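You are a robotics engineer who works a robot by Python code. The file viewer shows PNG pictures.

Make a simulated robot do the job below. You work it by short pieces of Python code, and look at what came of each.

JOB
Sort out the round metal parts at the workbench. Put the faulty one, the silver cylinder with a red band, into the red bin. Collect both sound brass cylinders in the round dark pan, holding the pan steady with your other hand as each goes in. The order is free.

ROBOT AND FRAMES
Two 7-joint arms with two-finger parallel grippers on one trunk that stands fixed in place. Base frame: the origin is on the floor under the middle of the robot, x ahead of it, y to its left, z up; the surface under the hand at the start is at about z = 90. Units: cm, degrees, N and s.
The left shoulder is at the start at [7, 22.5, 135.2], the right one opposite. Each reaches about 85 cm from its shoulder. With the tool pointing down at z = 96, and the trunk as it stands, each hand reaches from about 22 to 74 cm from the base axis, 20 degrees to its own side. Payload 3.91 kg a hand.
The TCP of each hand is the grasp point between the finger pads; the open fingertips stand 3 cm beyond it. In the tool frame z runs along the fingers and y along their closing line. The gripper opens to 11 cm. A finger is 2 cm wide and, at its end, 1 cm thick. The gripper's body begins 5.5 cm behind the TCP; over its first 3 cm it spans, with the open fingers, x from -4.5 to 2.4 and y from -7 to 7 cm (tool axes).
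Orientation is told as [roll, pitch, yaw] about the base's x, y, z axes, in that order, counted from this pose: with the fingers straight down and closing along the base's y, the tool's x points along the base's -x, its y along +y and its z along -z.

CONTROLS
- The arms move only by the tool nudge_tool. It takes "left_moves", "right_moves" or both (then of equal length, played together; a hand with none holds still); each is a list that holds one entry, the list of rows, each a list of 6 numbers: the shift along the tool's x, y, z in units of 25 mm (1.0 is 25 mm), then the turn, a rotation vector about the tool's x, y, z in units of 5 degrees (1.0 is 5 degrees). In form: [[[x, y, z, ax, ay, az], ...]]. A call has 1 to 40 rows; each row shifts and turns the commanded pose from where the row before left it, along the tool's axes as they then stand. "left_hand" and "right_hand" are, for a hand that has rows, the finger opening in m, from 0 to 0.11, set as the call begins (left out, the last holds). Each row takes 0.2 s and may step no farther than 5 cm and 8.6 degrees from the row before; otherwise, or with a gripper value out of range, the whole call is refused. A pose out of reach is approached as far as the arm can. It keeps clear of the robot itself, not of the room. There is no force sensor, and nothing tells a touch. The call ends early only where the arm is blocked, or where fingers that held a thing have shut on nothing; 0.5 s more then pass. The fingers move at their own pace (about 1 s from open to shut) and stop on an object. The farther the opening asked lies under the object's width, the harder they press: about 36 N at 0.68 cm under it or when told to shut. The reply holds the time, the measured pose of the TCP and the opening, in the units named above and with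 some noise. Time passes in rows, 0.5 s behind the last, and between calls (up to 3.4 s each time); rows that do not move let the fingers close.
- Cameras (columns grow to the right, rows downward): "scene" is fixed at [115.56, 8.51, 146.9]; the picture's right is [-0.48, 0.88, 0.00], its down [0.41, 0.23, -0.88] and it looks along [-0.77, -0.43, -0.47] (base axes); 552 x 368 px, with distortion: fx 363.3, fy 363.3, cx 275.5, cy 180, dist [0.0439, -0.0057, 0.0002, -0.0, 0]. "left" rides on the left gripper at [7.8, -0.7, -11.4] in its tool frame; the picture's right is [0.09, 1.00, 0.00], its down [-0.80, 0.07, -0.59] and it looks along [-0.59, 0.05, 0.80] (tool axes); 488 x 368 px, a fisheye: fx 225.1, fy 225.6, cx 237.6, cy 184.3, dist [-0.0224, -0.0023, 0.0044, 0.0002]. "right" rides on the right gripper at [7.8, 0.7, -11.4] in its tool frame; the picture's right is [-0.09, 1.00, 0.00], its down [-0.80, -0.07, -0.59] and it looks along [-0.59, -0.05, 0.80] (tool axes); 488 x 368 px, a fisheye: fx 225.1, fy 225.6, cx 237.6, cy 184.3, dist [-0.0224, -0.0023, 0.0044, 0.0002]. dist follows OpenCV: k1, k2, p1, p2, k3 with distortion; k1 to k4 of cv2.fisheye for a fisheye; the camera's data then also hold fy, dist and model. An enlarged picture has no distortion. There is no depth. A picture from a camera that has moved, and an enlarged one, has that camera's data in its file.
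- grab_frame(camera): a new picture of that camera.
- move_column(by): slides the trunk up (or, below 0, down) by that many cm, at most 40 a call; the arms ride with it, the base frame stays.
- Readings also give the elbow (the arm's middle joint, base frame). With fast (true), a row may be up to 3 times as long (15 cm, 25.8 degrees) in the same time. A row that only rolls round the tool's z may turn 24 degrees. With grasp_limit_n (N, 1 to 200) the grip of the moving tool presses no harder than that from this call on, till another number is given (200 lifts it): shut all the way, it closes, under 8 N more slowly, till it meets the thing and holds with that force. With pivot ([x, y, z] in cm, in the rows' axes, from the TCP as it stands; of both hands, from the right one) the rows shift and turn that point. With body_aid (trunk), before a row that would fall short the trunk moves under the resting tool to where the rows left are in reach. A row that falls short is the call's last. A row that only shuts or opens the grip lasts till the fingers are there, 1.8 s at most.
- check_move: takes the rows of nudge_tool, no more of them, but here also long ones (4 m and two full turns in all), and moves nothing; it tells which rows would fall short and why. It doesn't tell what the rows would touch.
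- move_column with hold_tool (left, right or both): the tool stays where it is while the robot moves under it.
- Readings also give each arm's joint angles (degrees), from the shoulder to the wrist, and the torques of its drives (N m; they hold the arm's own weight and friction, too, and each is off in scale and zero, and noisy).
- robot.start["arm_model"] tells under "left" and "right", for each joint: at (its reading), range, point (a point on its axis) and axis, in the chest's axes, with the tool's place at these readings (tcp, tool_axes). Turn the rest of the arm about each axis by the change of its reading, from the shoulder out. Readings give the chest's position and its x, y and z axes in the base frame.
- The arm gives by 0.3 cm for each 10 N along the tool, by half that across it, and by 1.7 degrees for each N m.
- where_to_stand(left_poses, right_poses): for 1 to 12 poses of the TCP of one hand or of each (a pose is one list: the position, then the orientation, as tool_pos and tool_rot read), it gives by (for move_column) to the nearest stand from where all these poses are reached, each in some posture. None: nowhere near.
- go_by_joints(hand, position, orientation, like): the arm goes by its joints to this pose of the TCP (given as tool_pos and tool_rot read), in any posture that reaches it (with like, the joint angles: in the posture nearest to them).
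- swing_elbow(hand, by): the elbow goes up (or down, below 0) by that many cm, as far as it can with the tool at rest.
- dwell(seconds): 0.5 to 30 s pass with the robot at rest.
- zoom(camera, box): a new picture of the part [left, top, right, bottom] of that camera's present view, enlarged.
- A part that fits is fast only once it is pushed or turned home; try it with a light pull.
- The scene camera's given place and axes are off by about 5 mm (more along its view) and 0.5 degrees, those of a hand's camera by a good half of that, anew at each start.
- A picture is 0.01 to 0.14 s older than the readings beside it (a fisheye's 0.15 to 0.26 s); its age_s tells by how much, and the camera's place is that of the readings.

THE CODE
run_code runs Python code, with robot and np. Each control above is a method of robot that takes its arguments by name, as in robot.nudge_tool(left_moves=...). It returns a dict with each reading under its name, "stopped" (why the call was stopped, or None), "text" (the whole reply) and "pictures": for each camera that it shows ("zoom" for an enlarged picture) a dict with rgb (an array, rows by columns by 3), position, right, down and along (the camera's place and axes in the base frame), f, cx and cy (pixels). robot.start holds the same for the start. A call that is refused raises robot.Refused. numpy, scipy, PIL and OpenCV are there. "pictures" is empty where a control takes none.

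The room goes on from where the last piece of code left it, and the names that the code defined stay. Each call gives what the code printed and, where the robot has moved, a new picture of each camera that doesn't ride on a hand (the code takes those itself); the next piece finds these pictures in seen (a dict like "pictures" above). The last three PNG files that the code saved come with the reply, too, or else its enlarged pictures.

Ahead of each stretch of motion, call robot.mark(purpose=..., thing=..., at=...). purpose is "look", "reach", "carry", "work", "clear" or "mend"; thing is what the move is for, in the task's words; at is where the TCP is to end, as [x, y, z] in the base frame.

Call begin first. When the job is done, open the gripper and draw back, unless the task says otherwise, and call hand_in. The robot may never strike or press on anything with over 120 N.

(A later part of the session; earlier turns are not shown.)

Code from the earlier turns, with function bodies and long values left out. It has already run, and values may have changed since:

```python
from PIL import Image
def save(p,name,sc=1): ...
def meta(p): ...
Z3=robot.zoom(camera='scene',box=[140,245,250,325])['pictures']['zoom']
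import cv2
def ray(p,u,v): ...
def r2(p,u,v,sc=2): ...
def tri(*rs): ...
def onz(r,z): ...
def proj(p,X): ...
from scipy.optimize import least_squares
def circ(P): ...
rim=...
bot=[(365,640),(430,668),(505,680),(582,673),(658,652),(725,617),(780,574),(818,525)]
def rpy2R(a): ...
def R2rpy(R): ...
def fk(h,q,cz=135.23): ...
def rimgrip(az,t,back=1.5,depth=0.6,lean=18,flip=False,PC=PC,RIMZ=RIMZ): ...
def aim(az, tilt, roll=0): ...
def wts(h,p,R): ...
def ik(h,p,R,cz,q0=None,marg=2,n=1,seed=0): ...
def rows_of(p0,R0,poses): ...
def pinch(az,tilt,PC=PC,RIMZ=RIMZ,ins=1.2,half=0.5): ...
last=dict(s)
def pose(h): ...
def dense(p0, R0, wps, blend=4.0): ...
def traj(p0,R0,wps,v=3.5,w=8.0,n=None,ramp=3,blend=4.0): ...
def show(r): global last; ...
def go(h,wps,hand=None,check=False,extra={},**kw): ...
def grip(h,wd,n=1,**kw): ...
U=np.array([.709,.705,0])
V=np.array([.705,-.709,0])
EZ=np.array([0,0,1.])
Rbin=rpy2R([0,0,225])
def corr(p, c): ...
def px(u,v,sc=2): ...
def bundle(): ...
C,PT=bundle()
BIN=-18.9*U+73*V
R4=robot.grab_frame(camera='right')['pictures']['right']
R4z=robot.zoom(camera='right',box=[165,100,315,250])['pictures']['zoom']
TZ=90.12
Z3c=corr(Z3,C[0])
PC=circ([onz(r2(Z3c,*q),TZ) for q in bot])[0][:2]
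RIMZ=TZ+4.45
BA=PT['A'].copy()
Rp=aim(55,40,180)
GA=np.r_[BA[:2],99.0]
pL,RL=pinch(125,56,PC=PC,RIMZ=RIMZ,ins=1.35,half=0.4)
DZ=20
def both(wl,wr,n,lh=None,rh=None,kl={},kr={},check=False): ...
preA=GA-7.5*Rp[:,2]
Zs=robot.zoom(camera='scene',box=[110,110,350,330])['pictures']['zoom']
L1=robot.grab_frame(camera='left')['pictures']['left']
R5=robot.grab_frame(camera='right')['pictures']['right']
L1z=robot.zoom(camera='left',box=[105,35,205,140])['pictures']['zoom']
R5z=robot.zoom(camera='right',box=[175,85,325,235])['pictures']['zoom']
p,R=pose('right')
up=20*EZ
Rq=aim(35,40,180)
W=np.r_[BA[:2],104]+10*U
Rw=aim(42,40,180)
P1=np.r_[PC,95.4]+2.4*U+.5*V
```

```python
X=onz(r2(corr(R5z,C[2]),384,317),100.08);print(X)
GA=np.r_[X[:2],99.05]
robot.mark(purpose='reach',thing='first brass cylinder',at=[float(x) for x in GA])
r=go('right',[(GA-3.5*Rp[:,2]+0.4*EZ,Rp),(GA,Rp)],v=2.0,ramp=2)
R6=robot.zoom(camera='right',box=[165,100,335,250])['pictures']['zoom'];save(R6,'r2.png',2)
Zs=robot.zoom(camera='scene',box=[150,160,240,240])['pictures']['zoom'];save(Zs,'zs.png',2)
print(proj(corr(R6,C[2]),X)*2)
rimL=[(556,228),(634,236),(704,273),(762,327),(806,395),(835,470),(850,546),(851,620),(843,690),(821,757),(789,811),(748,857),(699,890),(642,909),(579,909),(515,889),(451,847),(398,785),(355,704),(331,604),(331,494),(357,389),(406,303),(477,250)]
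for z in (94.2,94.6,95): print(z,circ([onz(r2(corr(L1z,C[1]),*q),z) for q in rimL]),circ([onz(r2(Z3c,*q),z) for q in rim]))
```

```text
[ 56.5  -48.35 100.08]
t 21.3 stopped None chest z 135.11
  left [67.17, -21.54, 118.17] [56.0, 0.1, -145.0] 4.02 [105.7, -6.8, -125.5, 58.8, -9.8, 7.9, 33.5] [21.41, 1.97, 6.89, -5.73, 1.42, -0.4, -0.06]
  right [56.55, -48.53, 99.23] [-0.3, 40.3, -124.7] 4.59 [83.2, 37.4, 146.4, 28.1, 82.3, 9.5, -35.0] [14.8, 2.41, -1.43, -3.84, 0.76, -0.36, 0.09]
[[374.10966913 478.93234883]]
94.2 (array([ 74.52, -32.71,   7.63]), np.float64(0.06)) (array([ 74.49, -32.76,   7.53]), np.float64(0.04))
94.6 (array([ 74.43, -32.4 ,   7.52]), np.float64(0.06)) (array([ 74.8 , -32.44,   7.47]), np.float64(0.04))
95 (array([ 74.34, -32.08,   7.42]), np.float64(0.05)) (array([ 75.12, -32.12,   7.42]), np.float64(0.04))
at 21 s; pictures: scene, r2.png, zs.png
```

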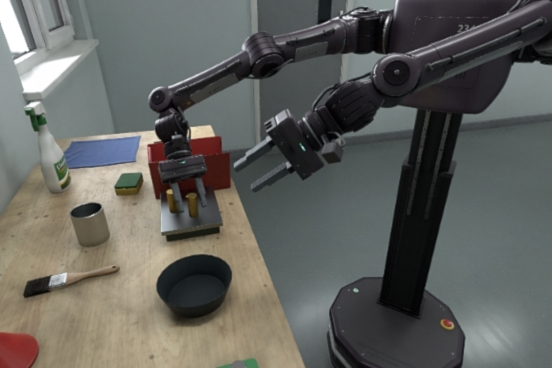

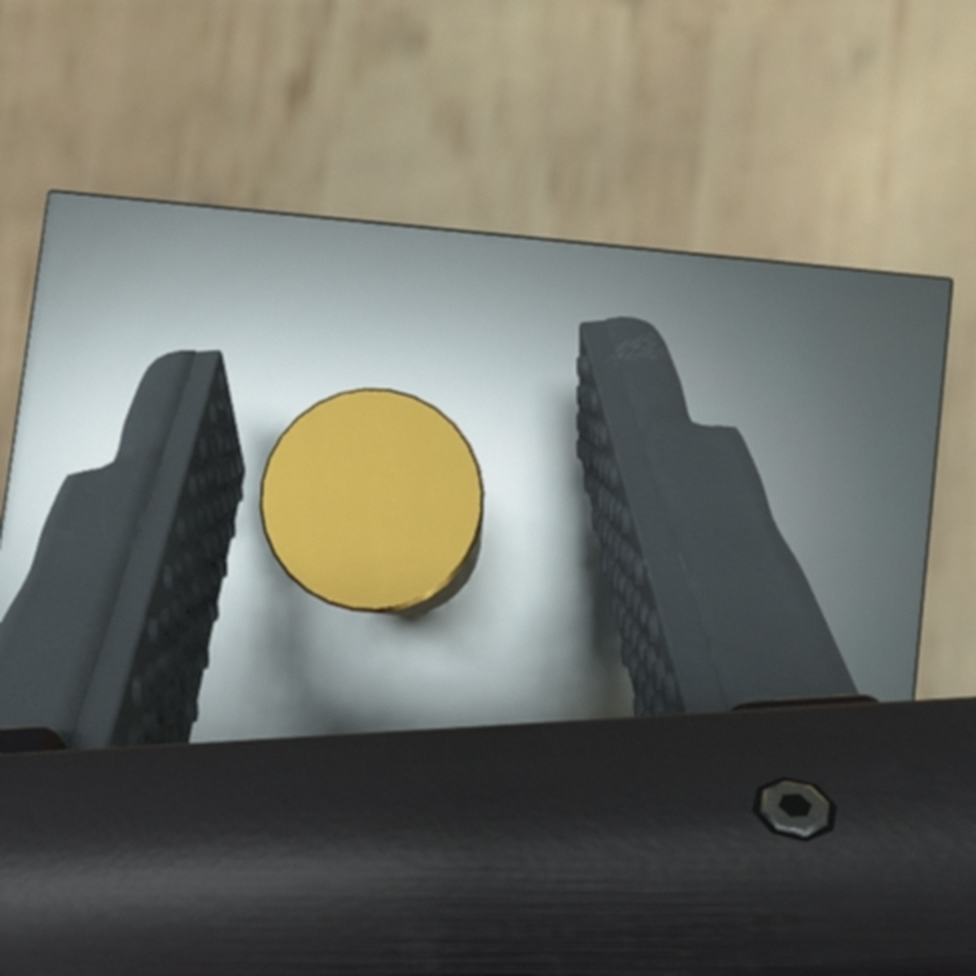

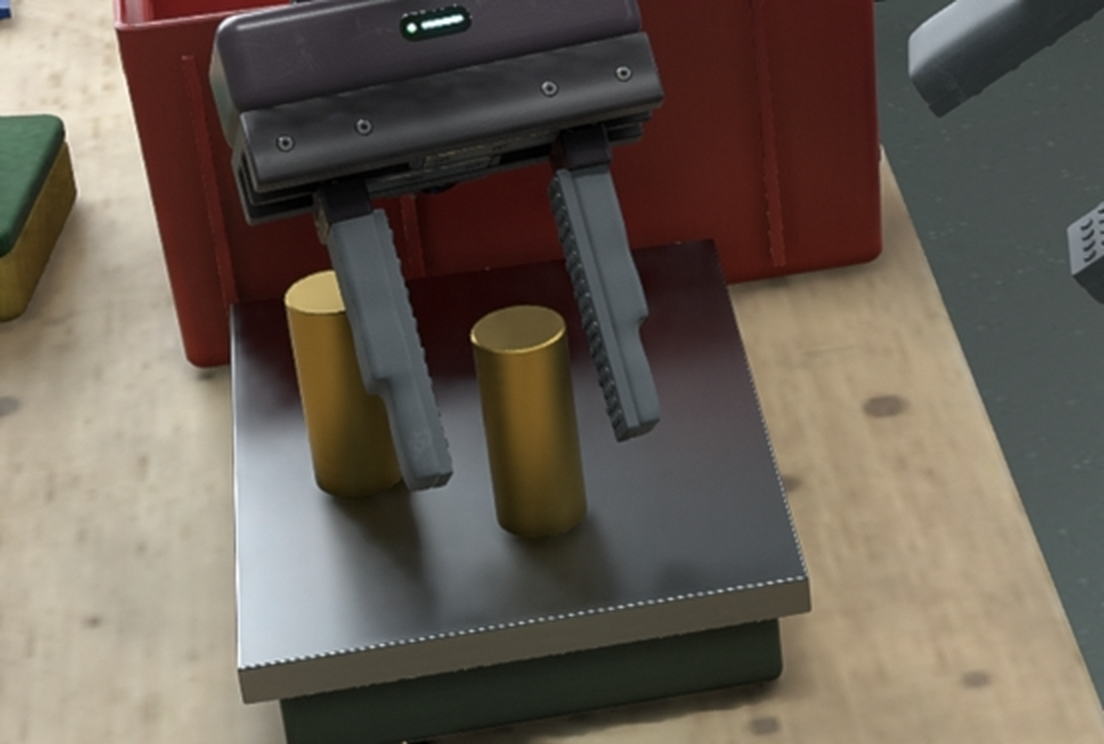

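```python
X=onz(r2(corr(R6,C[2]),372,499),100.08);p,R=pose('right');d=np.r_[X[:2],99.05]-p;print(X,R.T@d)
r=robot.nudge_tool(right_moves=[[[*map(float,R.T@d/2.5),0,0,0]]+[[0]*6]*3],right_hand=0.0);show(r)
zA=last['right_tool_pos'][2]
R7=robot.zoom(camera='right',box=[165,100,335,250])['pictures']['zoom']
if 2.1<last['right_grip_width']<2.7:
    W=np.r_[BA[:2],104]+10*U
    robot.mark(purpose='carry',thing='first brass cylinder',at=[float(x) for x in W])
    p,R=pose('right')
    r=go('right',[(p+4*EZ,Rp,3),(W,Rw)],v=2.5,ramp=2.5)
R8=robot.zoom(camera='right',box=[165,100,335,250])['pictures']['zoom'];save(R8,'r2.png',2)
Zs=robot.zoom(camera='scene',box=[120,160,280,330])['pictures']['zoom'];save(Zs,'zs.png',2)
```

```text
[ 56.35 -48.5  100.08] [-0.18444576 -0.18108796  0.08054137]
t 22.6 stopped None chest z 135.1
  left [67.18, -21.57, 118.15] [56.0, 0.1, -145.0] 4.02 [105.7, -6.8, -125.5, 58.9, -9.8, 7.9, 33.5] [21.75, 2.65, 6.92, -5.19, 1.41, -0.44, -0.08]
  right [56.53, -48.53, 98.94] [-0.5, 40.3, -125.0] 2.43 [82.4, 37.5, 146.3, 27.3, 82.5, 8.9, -34.4] [15.42, 1.84, -1.16, -4.51, 1.13, -0.52, 0.07]
t 24.5 stopped None chest z 135.07
  left [67.22, -21.56, 118.12] [56.0, 0.1, -145.0] 4.02 [105.8, -6.8, -125.5, 58.8, -9.9, 7.8, 33.5] [21.93, 2.15, 7.21, -5.08, 1.41, -0.44, -0.04]
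  right [63.34, -40.87, 104.17] [-0.1, 39.9, -138.1] 2.43 [99.9, 15.3, 134.6, 56.7, 72.0, -3.2, -26.3] [18.13, -1.5, -3.43, -3.92, 0.78, -0.68, 0.09]
at 24 s; pictures: scene, r2.png, zs.png
```

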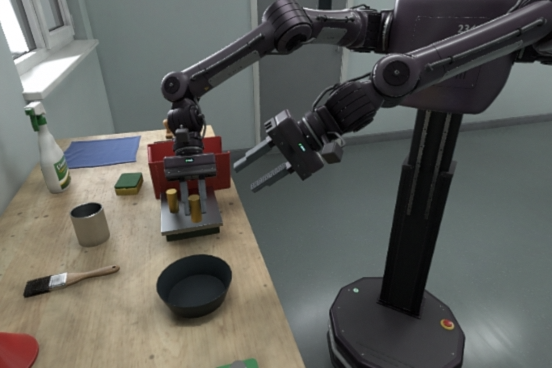

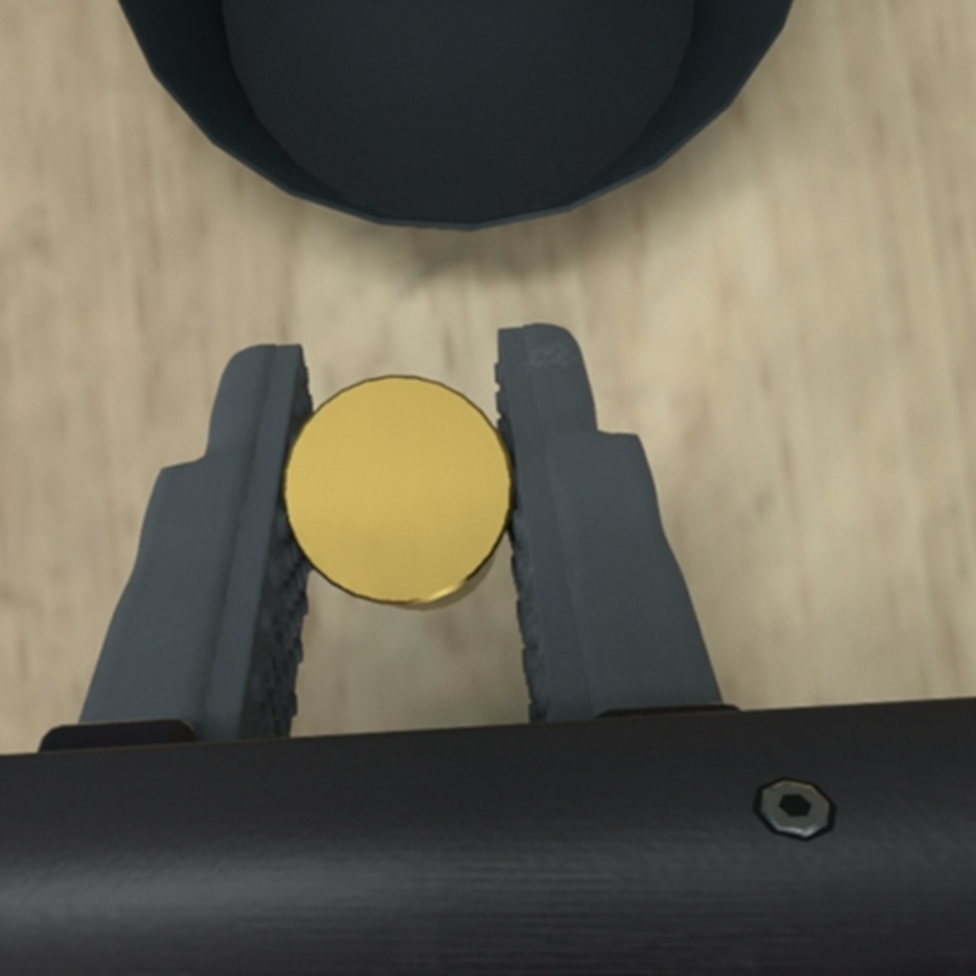

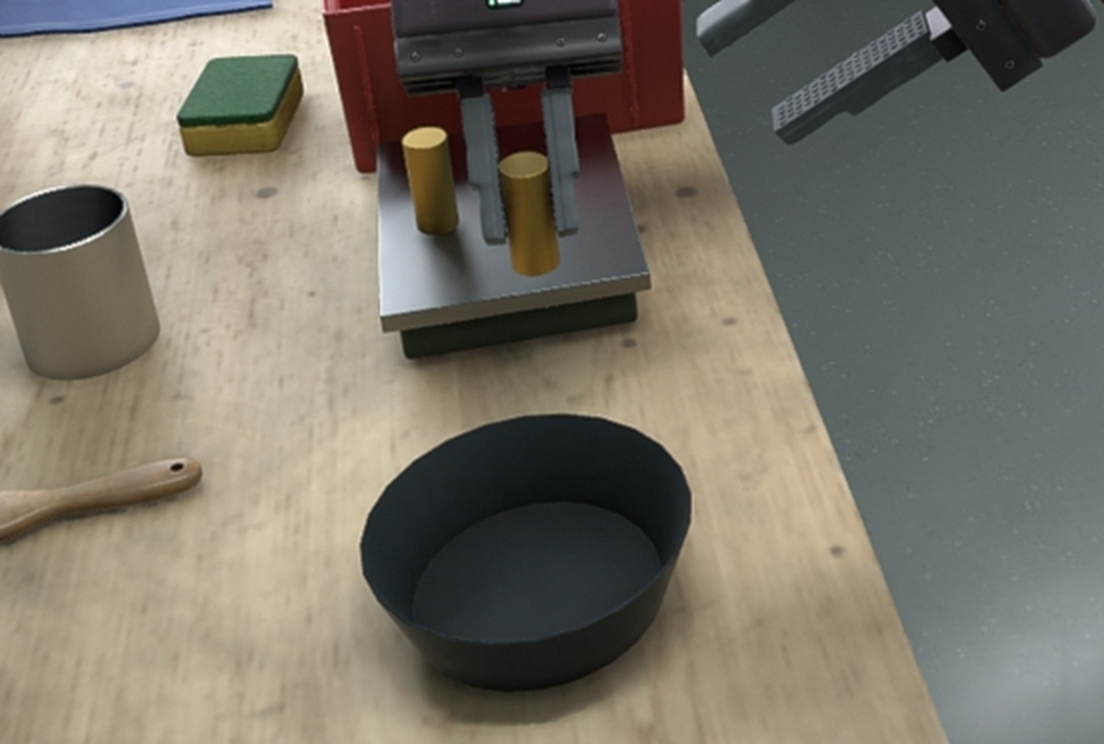

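```python
p,R=pose('left')
robot.mark(purpose='reach',thing='round dark pan',at=[float(x) for x in p-20*EZ])
r=robot.move_column(by=-20,hold_tool='right');show(r);print(r['text'][:300])
L2=robot.grab_frame(camera='left')['pictures']['left'];save(L2,'l1.png',2)
L2z=robot.zoom(camera='left',box=[150,0,330,200])['pictures']['zoom'];save(L2z,'l2.png',2)
Zs3=robot.zoom(camera='scene',box=[145,215,305,325])['pictures']['zoom'];save(Zs3,'zs.png',2)
```

```text
t 28.0 stopped None chest z 115.14
  left [67.0, -21.52, 98.2] [56.0, 0.1, -145.0] 4.02 [104.8, -6.4, -123.7, 58.5, -11.2, 7.6, 31.6] [21.12, 1.47, 6.93, -4.75, 1.5, -0.5, -0.07]
  right [63.38, -40.78, 104.23] [0.0, 40.1, -137.9] 2.43 [121.7, 11.3, 124.5, 60.6, 83.9, 8.4, -15.8] [16.72, -5.24, -3.45, -4.84, 0.44, -0.75, 0.06]
time_s: 28.0
left_tool_pos: [67.0, -21.52, 98.2]
left_tool_rot: [56.0, 0.1, -145.0]
left_grip_width: 4.02
left_joint angles: [104.8, -6.4, -123.7, 58.5, -11.2, 7.6, 31.6]
left_joint torques: [21.12, 1.47, 6.93, -4.75, 1.5, -0.5, -0.07]
left_elbow: [35.7, 17.36, 121.81]
right_tool_pos: [63.38, -40.78
at 28 s; pictures: scene, l1.png, l2.png, zs.png
```

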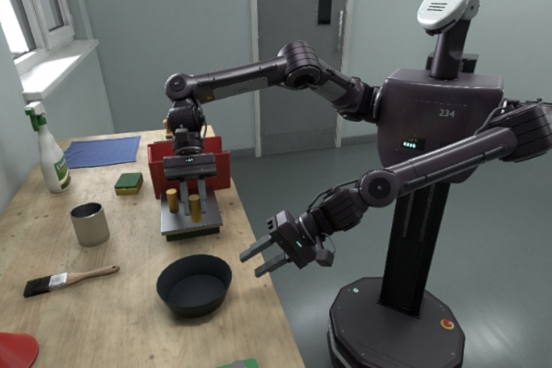

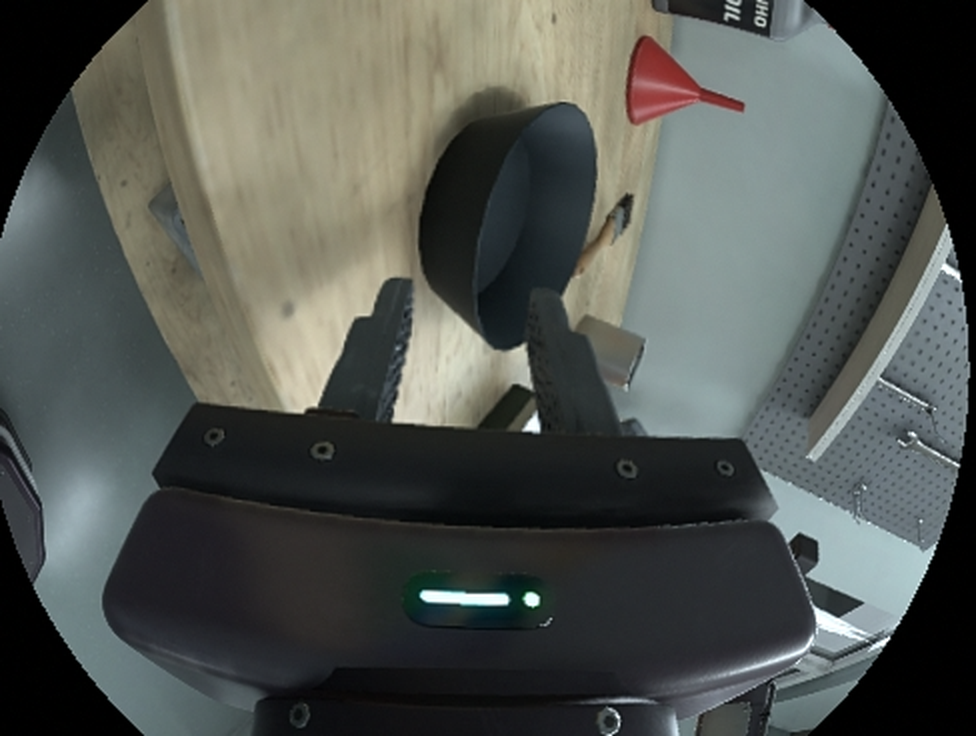

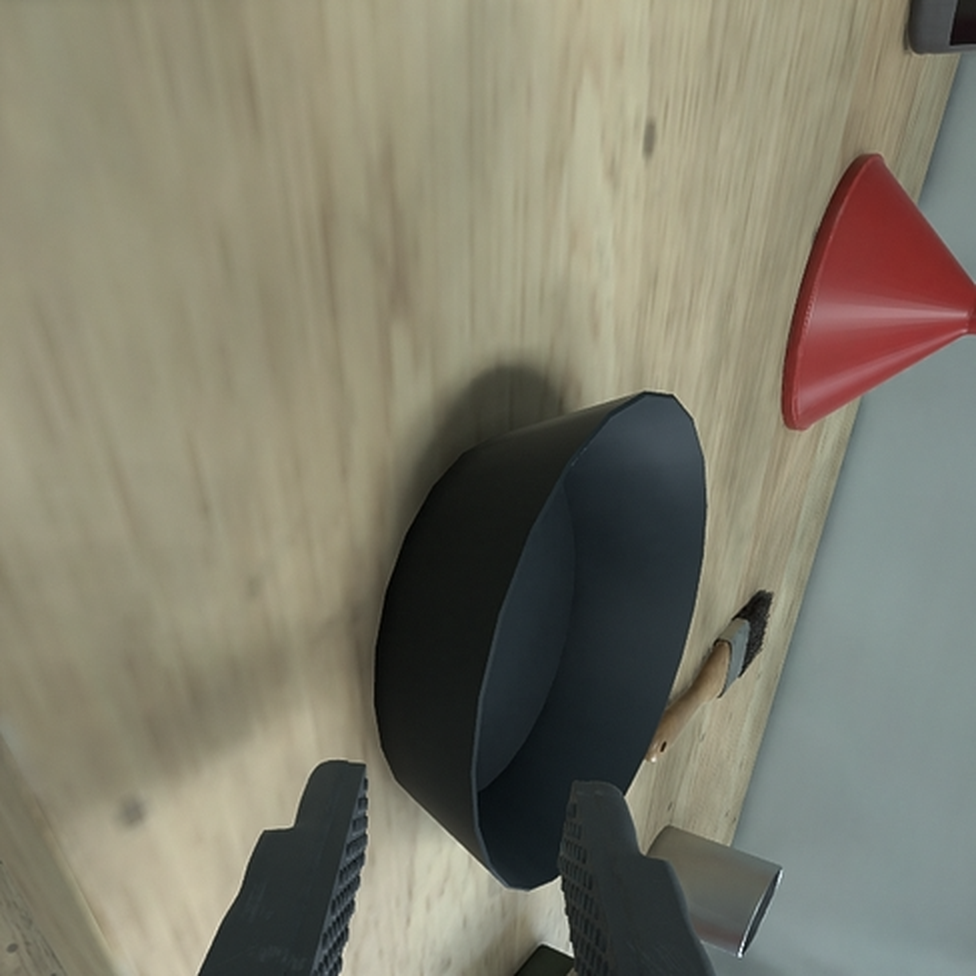

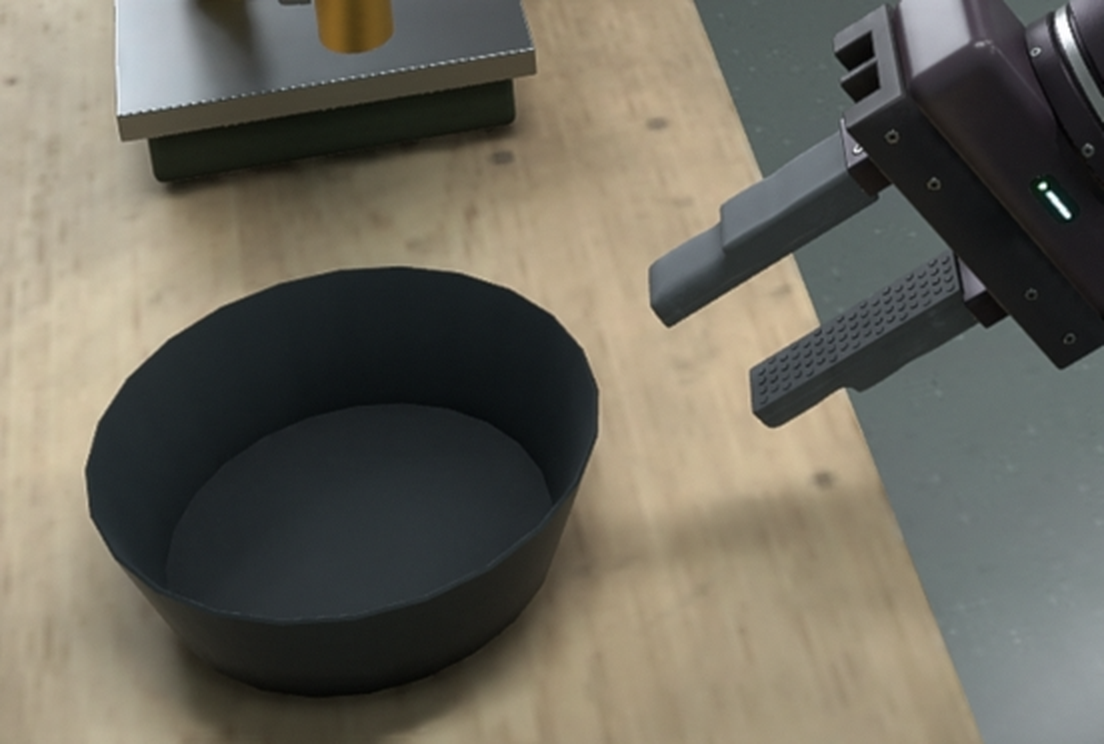

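```python
pl=pose('left')
rimL2=[(644,391),(673,394),(692,417),(703,455),(707,503),(610,414),(568,464),(527,537),(495,626),(475,716),(471,792),(483,849),(503,886),(528,891)]
for z in (94.2,94.4,94.6,94.8): print(z,circ([onz(r2(corr(L2z,C[1]),*q),z) for q in rimL2]),circ([onz(r2(Z3c,*q),z) for q in rim]))
botL2=[(461,455),(433,485),(406,533),(386,592),(375,652),(374,706),(381,749),(395,778)]
for z in (89.8,90,90.2): print('bot',z,circ([onz(r2(corr(L2z,C[1]),*q),z) for q in botL2]),circ([onz(r2(Z3c,*q),z) for q in bot]))
def tipsW(pr,wd): return [pr[0]+pr[1]@np.array([sx*.98,sy*(wd/2+.1),2.97]) for sy in(-1,1) for sx in(1,-1)]
print(proj(corr(L2z,C[1]),tipsW(pl,4.02))*2+.5)
print(proj(corr(Zs3,C[0]),tipsW(pl,4.02))*2+.5)
print([round(float(np.degrees(np.arctan2(*(onz(r2(Z3c,*q),94.55)[:2]-PC)[::-1]))),1) for q in rim])
L3z=robot.zoom(camera='left',box=[180,45,310,180])['pictures']['zoom']
Zs4=robot.zoom(camera='scene',box=[200,235,290,300])['pictures']['zoom']
def ov(p,c,pts,name,g=0.7):
    im=cv2.resize((255*(p['rgb']/255.)**g).astype(np.uint8),None,fx=2,fy=2,interpolation=cv2.INTER_CUBIC)
    for q in proj(corr(p,c),pts)*2+.5: cv2.circle(im,(int(round(q[0]*8)),int(round(q[1]*8))),12,(255,0,0),-1,cv2.LINE_AA,3)
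    Image.fromarray(im).save(name)
def panpts(PC,RIMZ,ph=0): 
    a=np.radians(np.arange(24)*15+ph);return [np.r_[PC+7.5*np.array([np.cos(t),np.sin(t)]),RIMZ] for t in a]+[np.r_[PC+6.03*np.array([np.cos(t),np.sin(t)]),RIMZ-4.45] for t in a]
ov(L3z,C[1],panpts(PC,RIMZ)+tipsW(pl,4.02),'l2.png');ov(Zs4,C[0],panpts(PC,RIMZ)+tipsW(pl,4.02),'zs.png')
```

```text
94.2 (array([ 74.77, -33.26,   7.76]), np.float64(0.14)) (array([ 74.49, -32.76,   7.53]), np.float64(0.04))
94.4 (array([ 74.63, -32.78,   7.6 ]), np.float64(0.14)) (array([ 74.65, -32.6 ,   7.5 ]), np.float64(0.04))
94.6 (array([ 74.49, -32.29,   7.44]), np.float64(0.14)) (array([ 74.8 , -32.44,   7.47]), np.float64(0.04))
94.8 (array([ 74.35, -31.81,   7.29]), np.float64(0.14)) (array([ 74.96, -32.28,   7.45]), np.float64(0.04))
bot 89.8 (array([ 74.64, -32.82,   6.09]), np.float64(0.03)) (array([ 74.55, -32.73,   6.05]), np.float64(0.02))
bot 90 (array([ 74.54, -32.48,   6.  ]), np.float64(0.03)) (array([ 74.69, -32.58,   6.02]), np.float64(0.02))
bot 90.2 (array([ 74.45, -32.16,   5.92]), np.float64(0.02)) (array([ 74.84, -32.43,   6.  ]), np.float64(0.02))
[[363.51199691 760.44920319]
 [362.86690582 843.92760967]
 [570.78223365 778.25414095]
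 [555.78105116 859.35145659]]
[[757.99320204 412.53979756]
 [754.35345374 367.7204854 ]
 [672.69749526 327.17790291]
 [670.96266852 283.22913928]]
[-48.5, -63.6, -78.6, -93.5, -108.6, -123.3, -138.3, -153.5, -168.8, 175.9, 161.1, 145.9, 130.9, 115.8, 101.0, 86.0, 71.1, 56.4, 41.9, 27.3, 12.3, -2.9, -18.2, -33.7]
at 28 s; pictures: l2.png, zs.png
```

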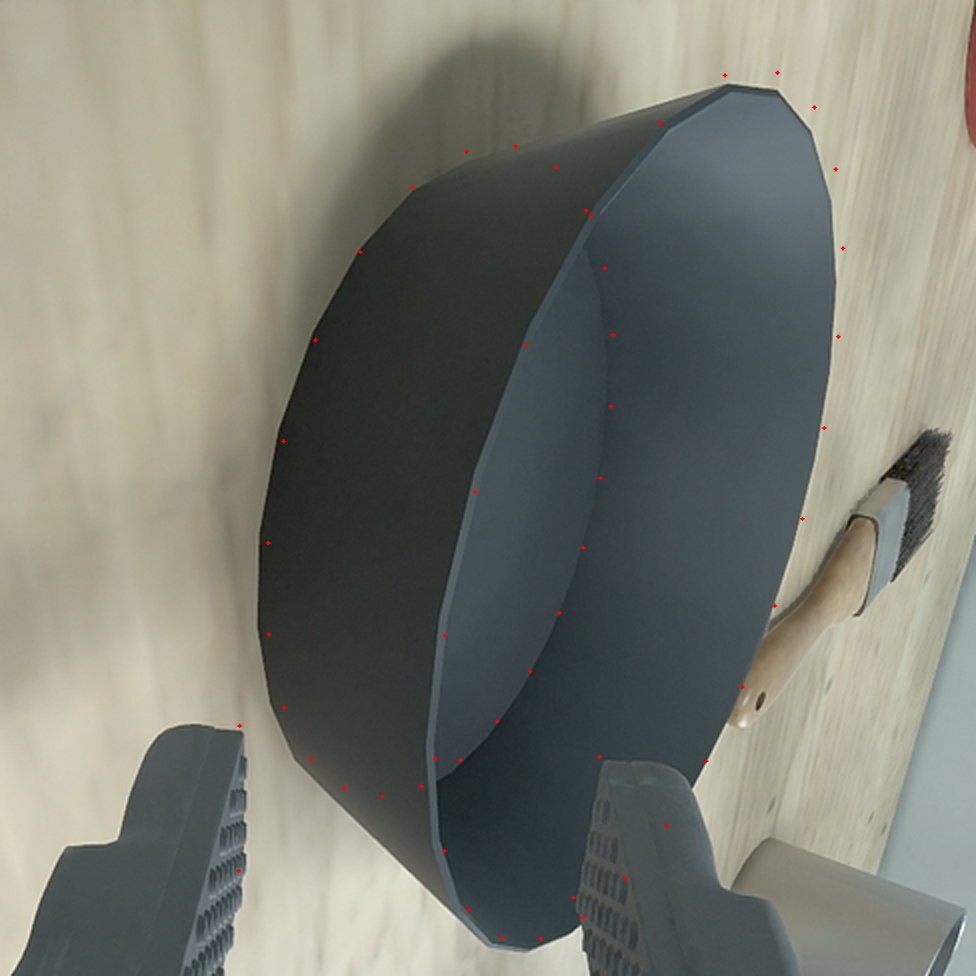

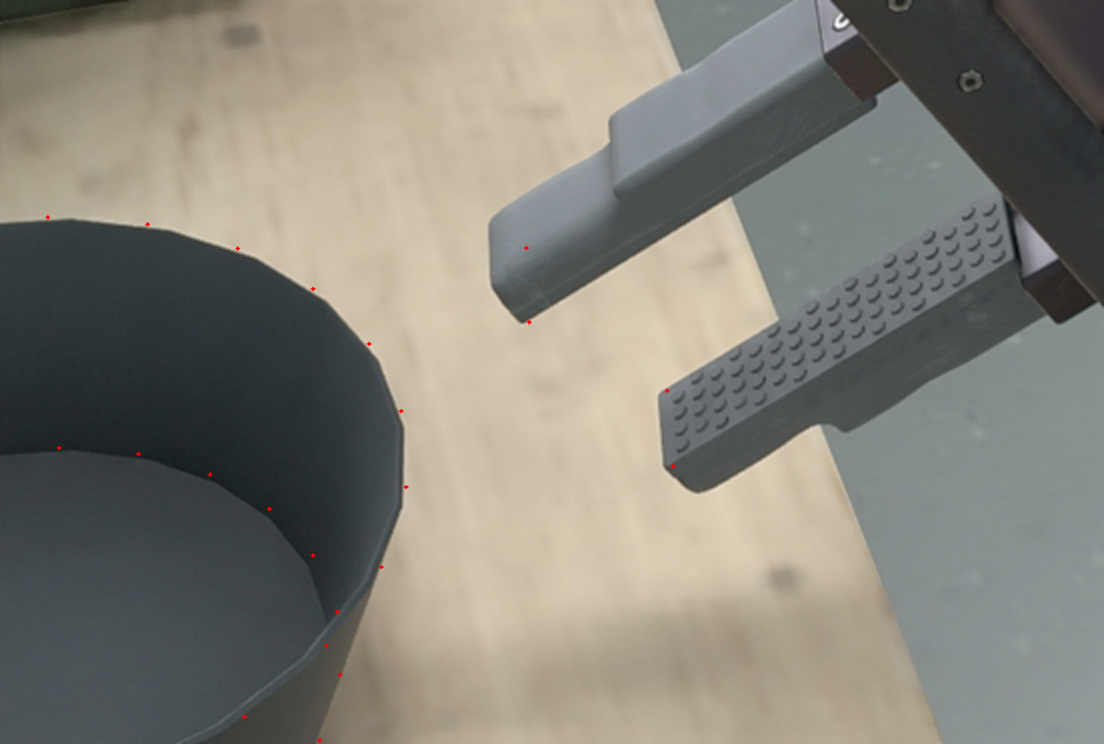

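```python
rimL3=[(727,85),(665,121),(595,204),(527,327),(473,470),(439,613),(426,742),(435,841),(458,908),(490,944),(528,952),(779,91),(812,133),(831,197),(836,279)]
azL3=[30,45,60,75,90,105,120,135,150,165,180,15,0,-15,-30]
botL3=[(413,190),(360,251),(313,335),(278,436),(260,540),(258,630),(271,703),(295,757)]
PP=np.array(panpts(PC,RIMZ,-3.7))
def near(p,c,q,lo): return int(np.argmin(np.linalg.norm(proj(corr(p,c),PP[lo:lo+24])*2-q,axis=1)))*15
print([near(L3z,C[1],q,0) for q in rimL3],[near(L3z,C[1],q,24) for q in botL3])
O=[(1,L3z,q,near(L3z,C[1],q,0),0) for q in rimL3]+[(1,L3z,q,near(L3z,C[1],q,24),1) for q in botL3]+[(0,Z3,q,near(Z3,C[0],q,0),0) for q in rim]+[(0,Z3,q,near(Z3,C[0],q,24),1) for q in bot]
T=[(1,L3z,(243,731),0),(1,L3z,(604,761),2),(0,Zs4,(665,468),0),(0,Zs4,(659,393),1),(0,Zs4,(522,324),2)]
def fn(x):
    cc=[C[0]+x[:6],C[1]+x[6:12]];cx,cy,rz,ph,r1,r0,hh=x[12:19];res=[x[:6]/.25,x[6:12]/.15,[x[19]/.05,x[20]/.05]]
    for c,p,q,a,b in O:
        t=np.radians(a+ph);X=np.array([cx,cy,rz-b*hh])+(r0 if b else r1)*np.array([np.cos(t),np.sin(t),0])
        res.append((proj(corr(p,cc[c]),X)[0]*2+.5-q)/2.5)
    for c,p,q,i in T: res.append((proj(corr(p,cc[c]),tipsW(pl,4.02+2*x[19])[i]+x[20]*pl[1][:,2])[0]*2+.5-q)/1.2)
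    return np.concatenate(res)
F=least_squares(fn,np.r_[np.zeros(12),PC,RIMZ,-3.7,7.5,6.03,4.45,0,0],loss='soft_l1');print(F.cost,F.x.round(2))
PCL=F.x[12:14];RZL=F.x[14];CL=[C[0]+F.x[:6],C[1]+F.x[6:12]]
for tl in (54,55,56):
    pL,RL=pinch(124,tl,PC=PCL,RIMZ=RZL,ins=1.4,half=0.33)
    print(tl,pL,robot.check_move(left_moves=[rows_of(*pl,[(pL,RL),(pL+.4*RL[:,2],RL),(pL+.8*RL[:,2],RL)])])['text'])
```

```text
[45, 60, 75, 90, 105, 120, 135, 150, 165, 180, 195, 30, 15, 0, 345] [60, 75, 90, 105, 120, 135, 150, 165]
25.573330775876457 [-9.000e-02 -1.000e-01 -4.000e-02 -2.000e-02  1.200e-01 -2.300e-01
  0.000e+00  0.000e+00  7.000e-02  2.700e-01 -2.200e-01  1.000e-01
  7.460e+01 -3.245e+01  9.443e+01 -3.410e+00  7.490e+00  6.000e+00
  4.480e+00 -0.000e+00 -1.000e-02]
54 [ 69.57660989 -24.99497512  95.10156181] left hand would fall short: row 3 (row 3: the arm would meet the robot's body; short by 0.4 cm and 0.0 degrees; no clear posture reaches the last pose from here; with body_aid the robot looks for a place from which the rows are in reach)
55 [ 69.57016398 -24.98541867  95.07548314] every row is in reach
56 [ 69.56397355 -24.97624099  95.04920726] every row is in reach
at 28 s; pictures: scene
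```

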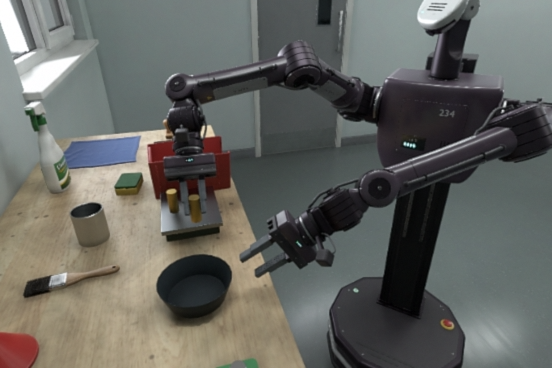

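```python
pL,RL=pinch(124,55,PC=PCL,RIMZ=RZL,ins=1.4,half=0.33)
robot.mark(purpose='reach',thing='round dark pan',at=[float(x) for x in pL])
r=go('left',[(pL,RL)],hand=0.026,v=1.3,ramp=2)
def rel():
    p,R=pose('left');t=np.radians(124.1);o=np.r_[PCL+7.43*np.array([np.cos(t),np.sin(t)]),RZL];print('rim in tool',(R.T@(o-p)).round(2))
rel()
def lookL():
    global L4z,Zs5
    L4z=robot.zoom(camera='left',box=[200,115,280,195])['pictures']['zoom']
    Zs5=robot.zoom(camera='scene',box=[140,245,250,325])['pictures']['zoom']
    pts=panpts(PCL,RZL,-3.4)+tipsW(pose('left'),last['left_grip_width'])
    ov(L4z,CL[1],pts,'l2.png');ov(Zs5,CL[0],pts,'zs.png')
lookL()
```

```text
t 30.2 stopped None chest z 115.47
  left [69.8, -24.87, 95.11] [55.1, -0.2, -146.1] 2.61 [93.2, -17.9, -120.6, 33.5, -15.0, 16.5, 22.6] [21.18, 0.09, 5.11, -4.64, 1.62, -0.21, -0.1]
  right [63.47, -40.87, 104.13] [-0.1, 40.1, -137.9] 2.43 [121.6, 11.2, 124.6, 60.7, 83.9, 8.3, -16.0] [17.07, -4.53, -3.31, -4.84, 0.51, -0.67, 0.08]
rim in tool [-0.26  0.32  1.65]
at 30 s; pictures: scene, l2.png, zs.png
```

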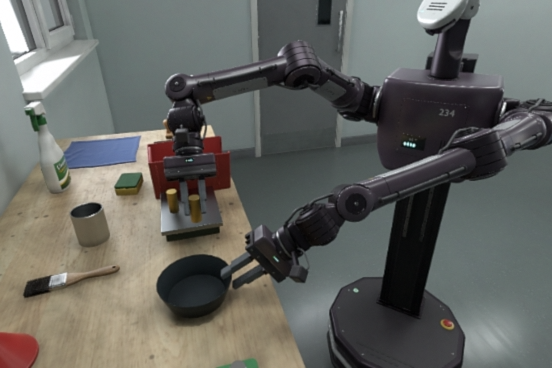

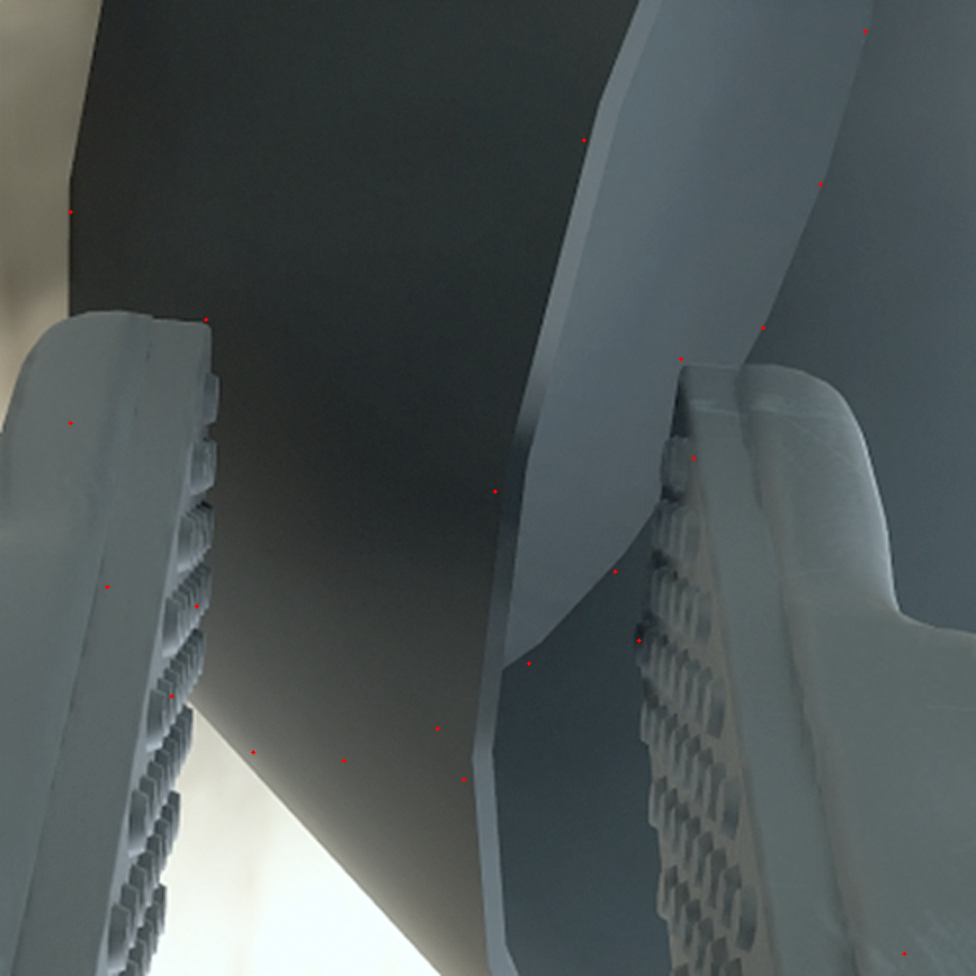

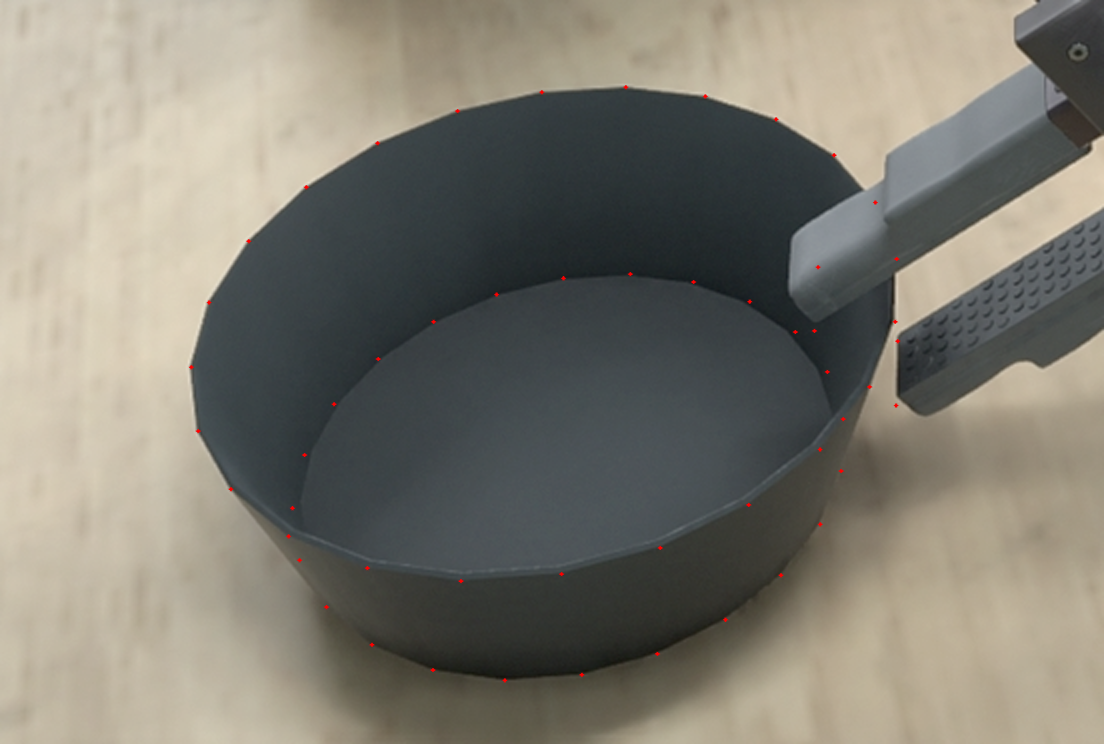

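```python
robot.mark(purpose='work',thing='round dark pan (hold it steady)',at=[float(x) for x in pose('left')[0]])
r=robot.nudge_tool(left_moves=[[[0,0.06/2.5,0,0,0,0]]+[[0]*6]*5],left_hand=0.0,grasp_limit_n=3);show(r)
rel();lookL()
```

```text
t 33.0 stopped None chest z 115.48
  left [69.8, -25.04, 95.2] [55.1, -0.3, -146.2] 1.16 [93.0, -18.2, -120.5, 32.9, -15.0, 16.9, 22.5] [20.59, 0.51, 4.66, -4.13, 1.23, -0.17, -0.05]
  right [63.46, -40.88, 104.13] [-0.1, 40.1, -137.9] 2.43 [121.6, 11.3, 124.6, 60.6, 83.9, 8.3, -15.9] [16.99, -4.65, -3.29, -5.01, 0.56, -0.65, 0.09]
rim in tool [-0.16  0.17  1.59]
at 33 s; pictures: scene, l2.png, zs.png
```

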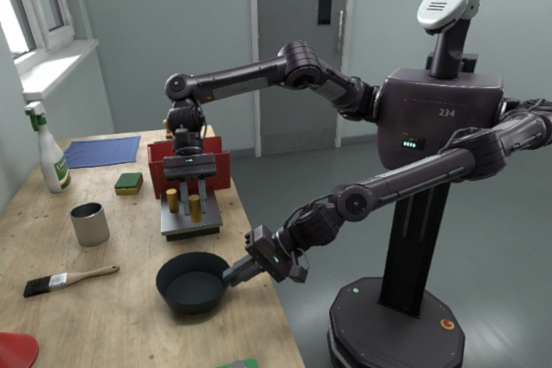

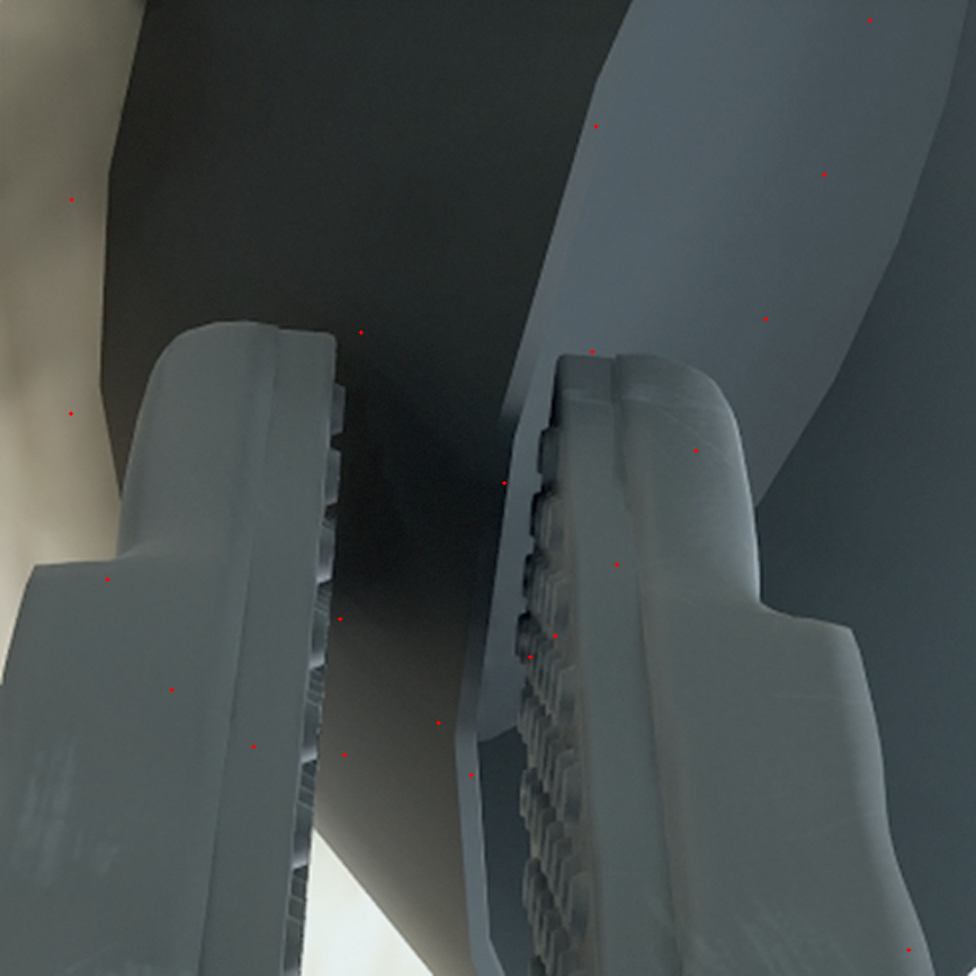

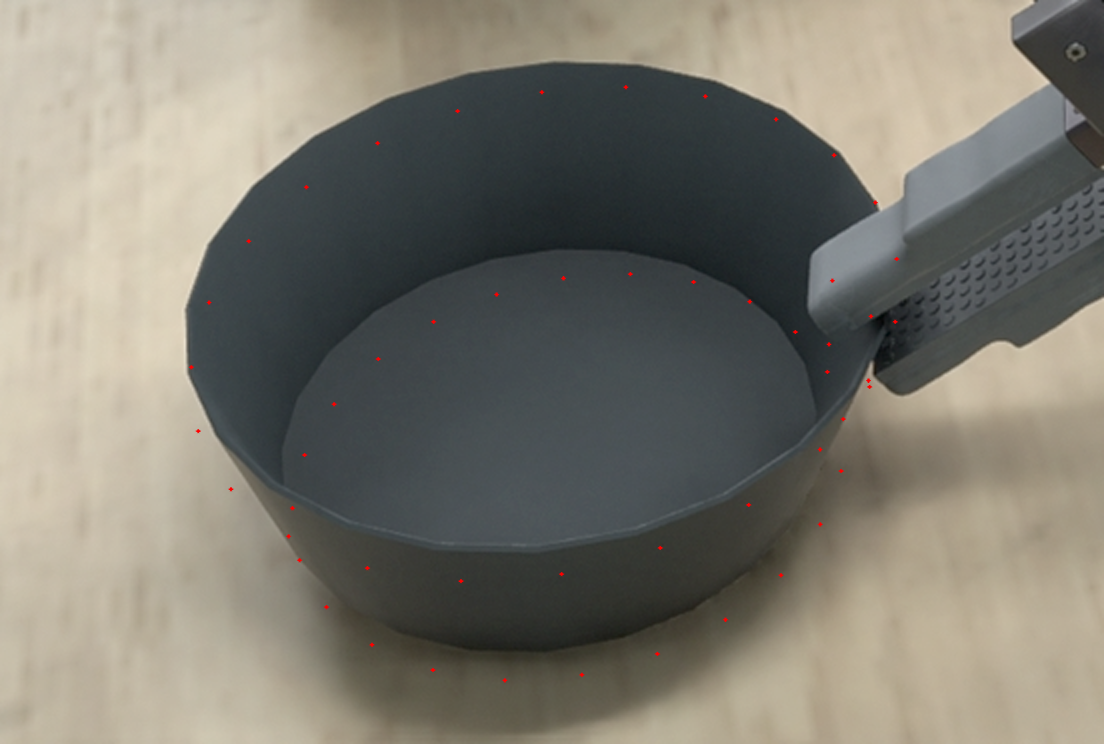

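```python
lookL()
r=robot.grab_frame(camera='left');print(r['text']);save(r['pictures']['left'],'l1.png',2)
```

```text
taken
at 33 s; pictures: l2.png, zs.png, l1.png
```

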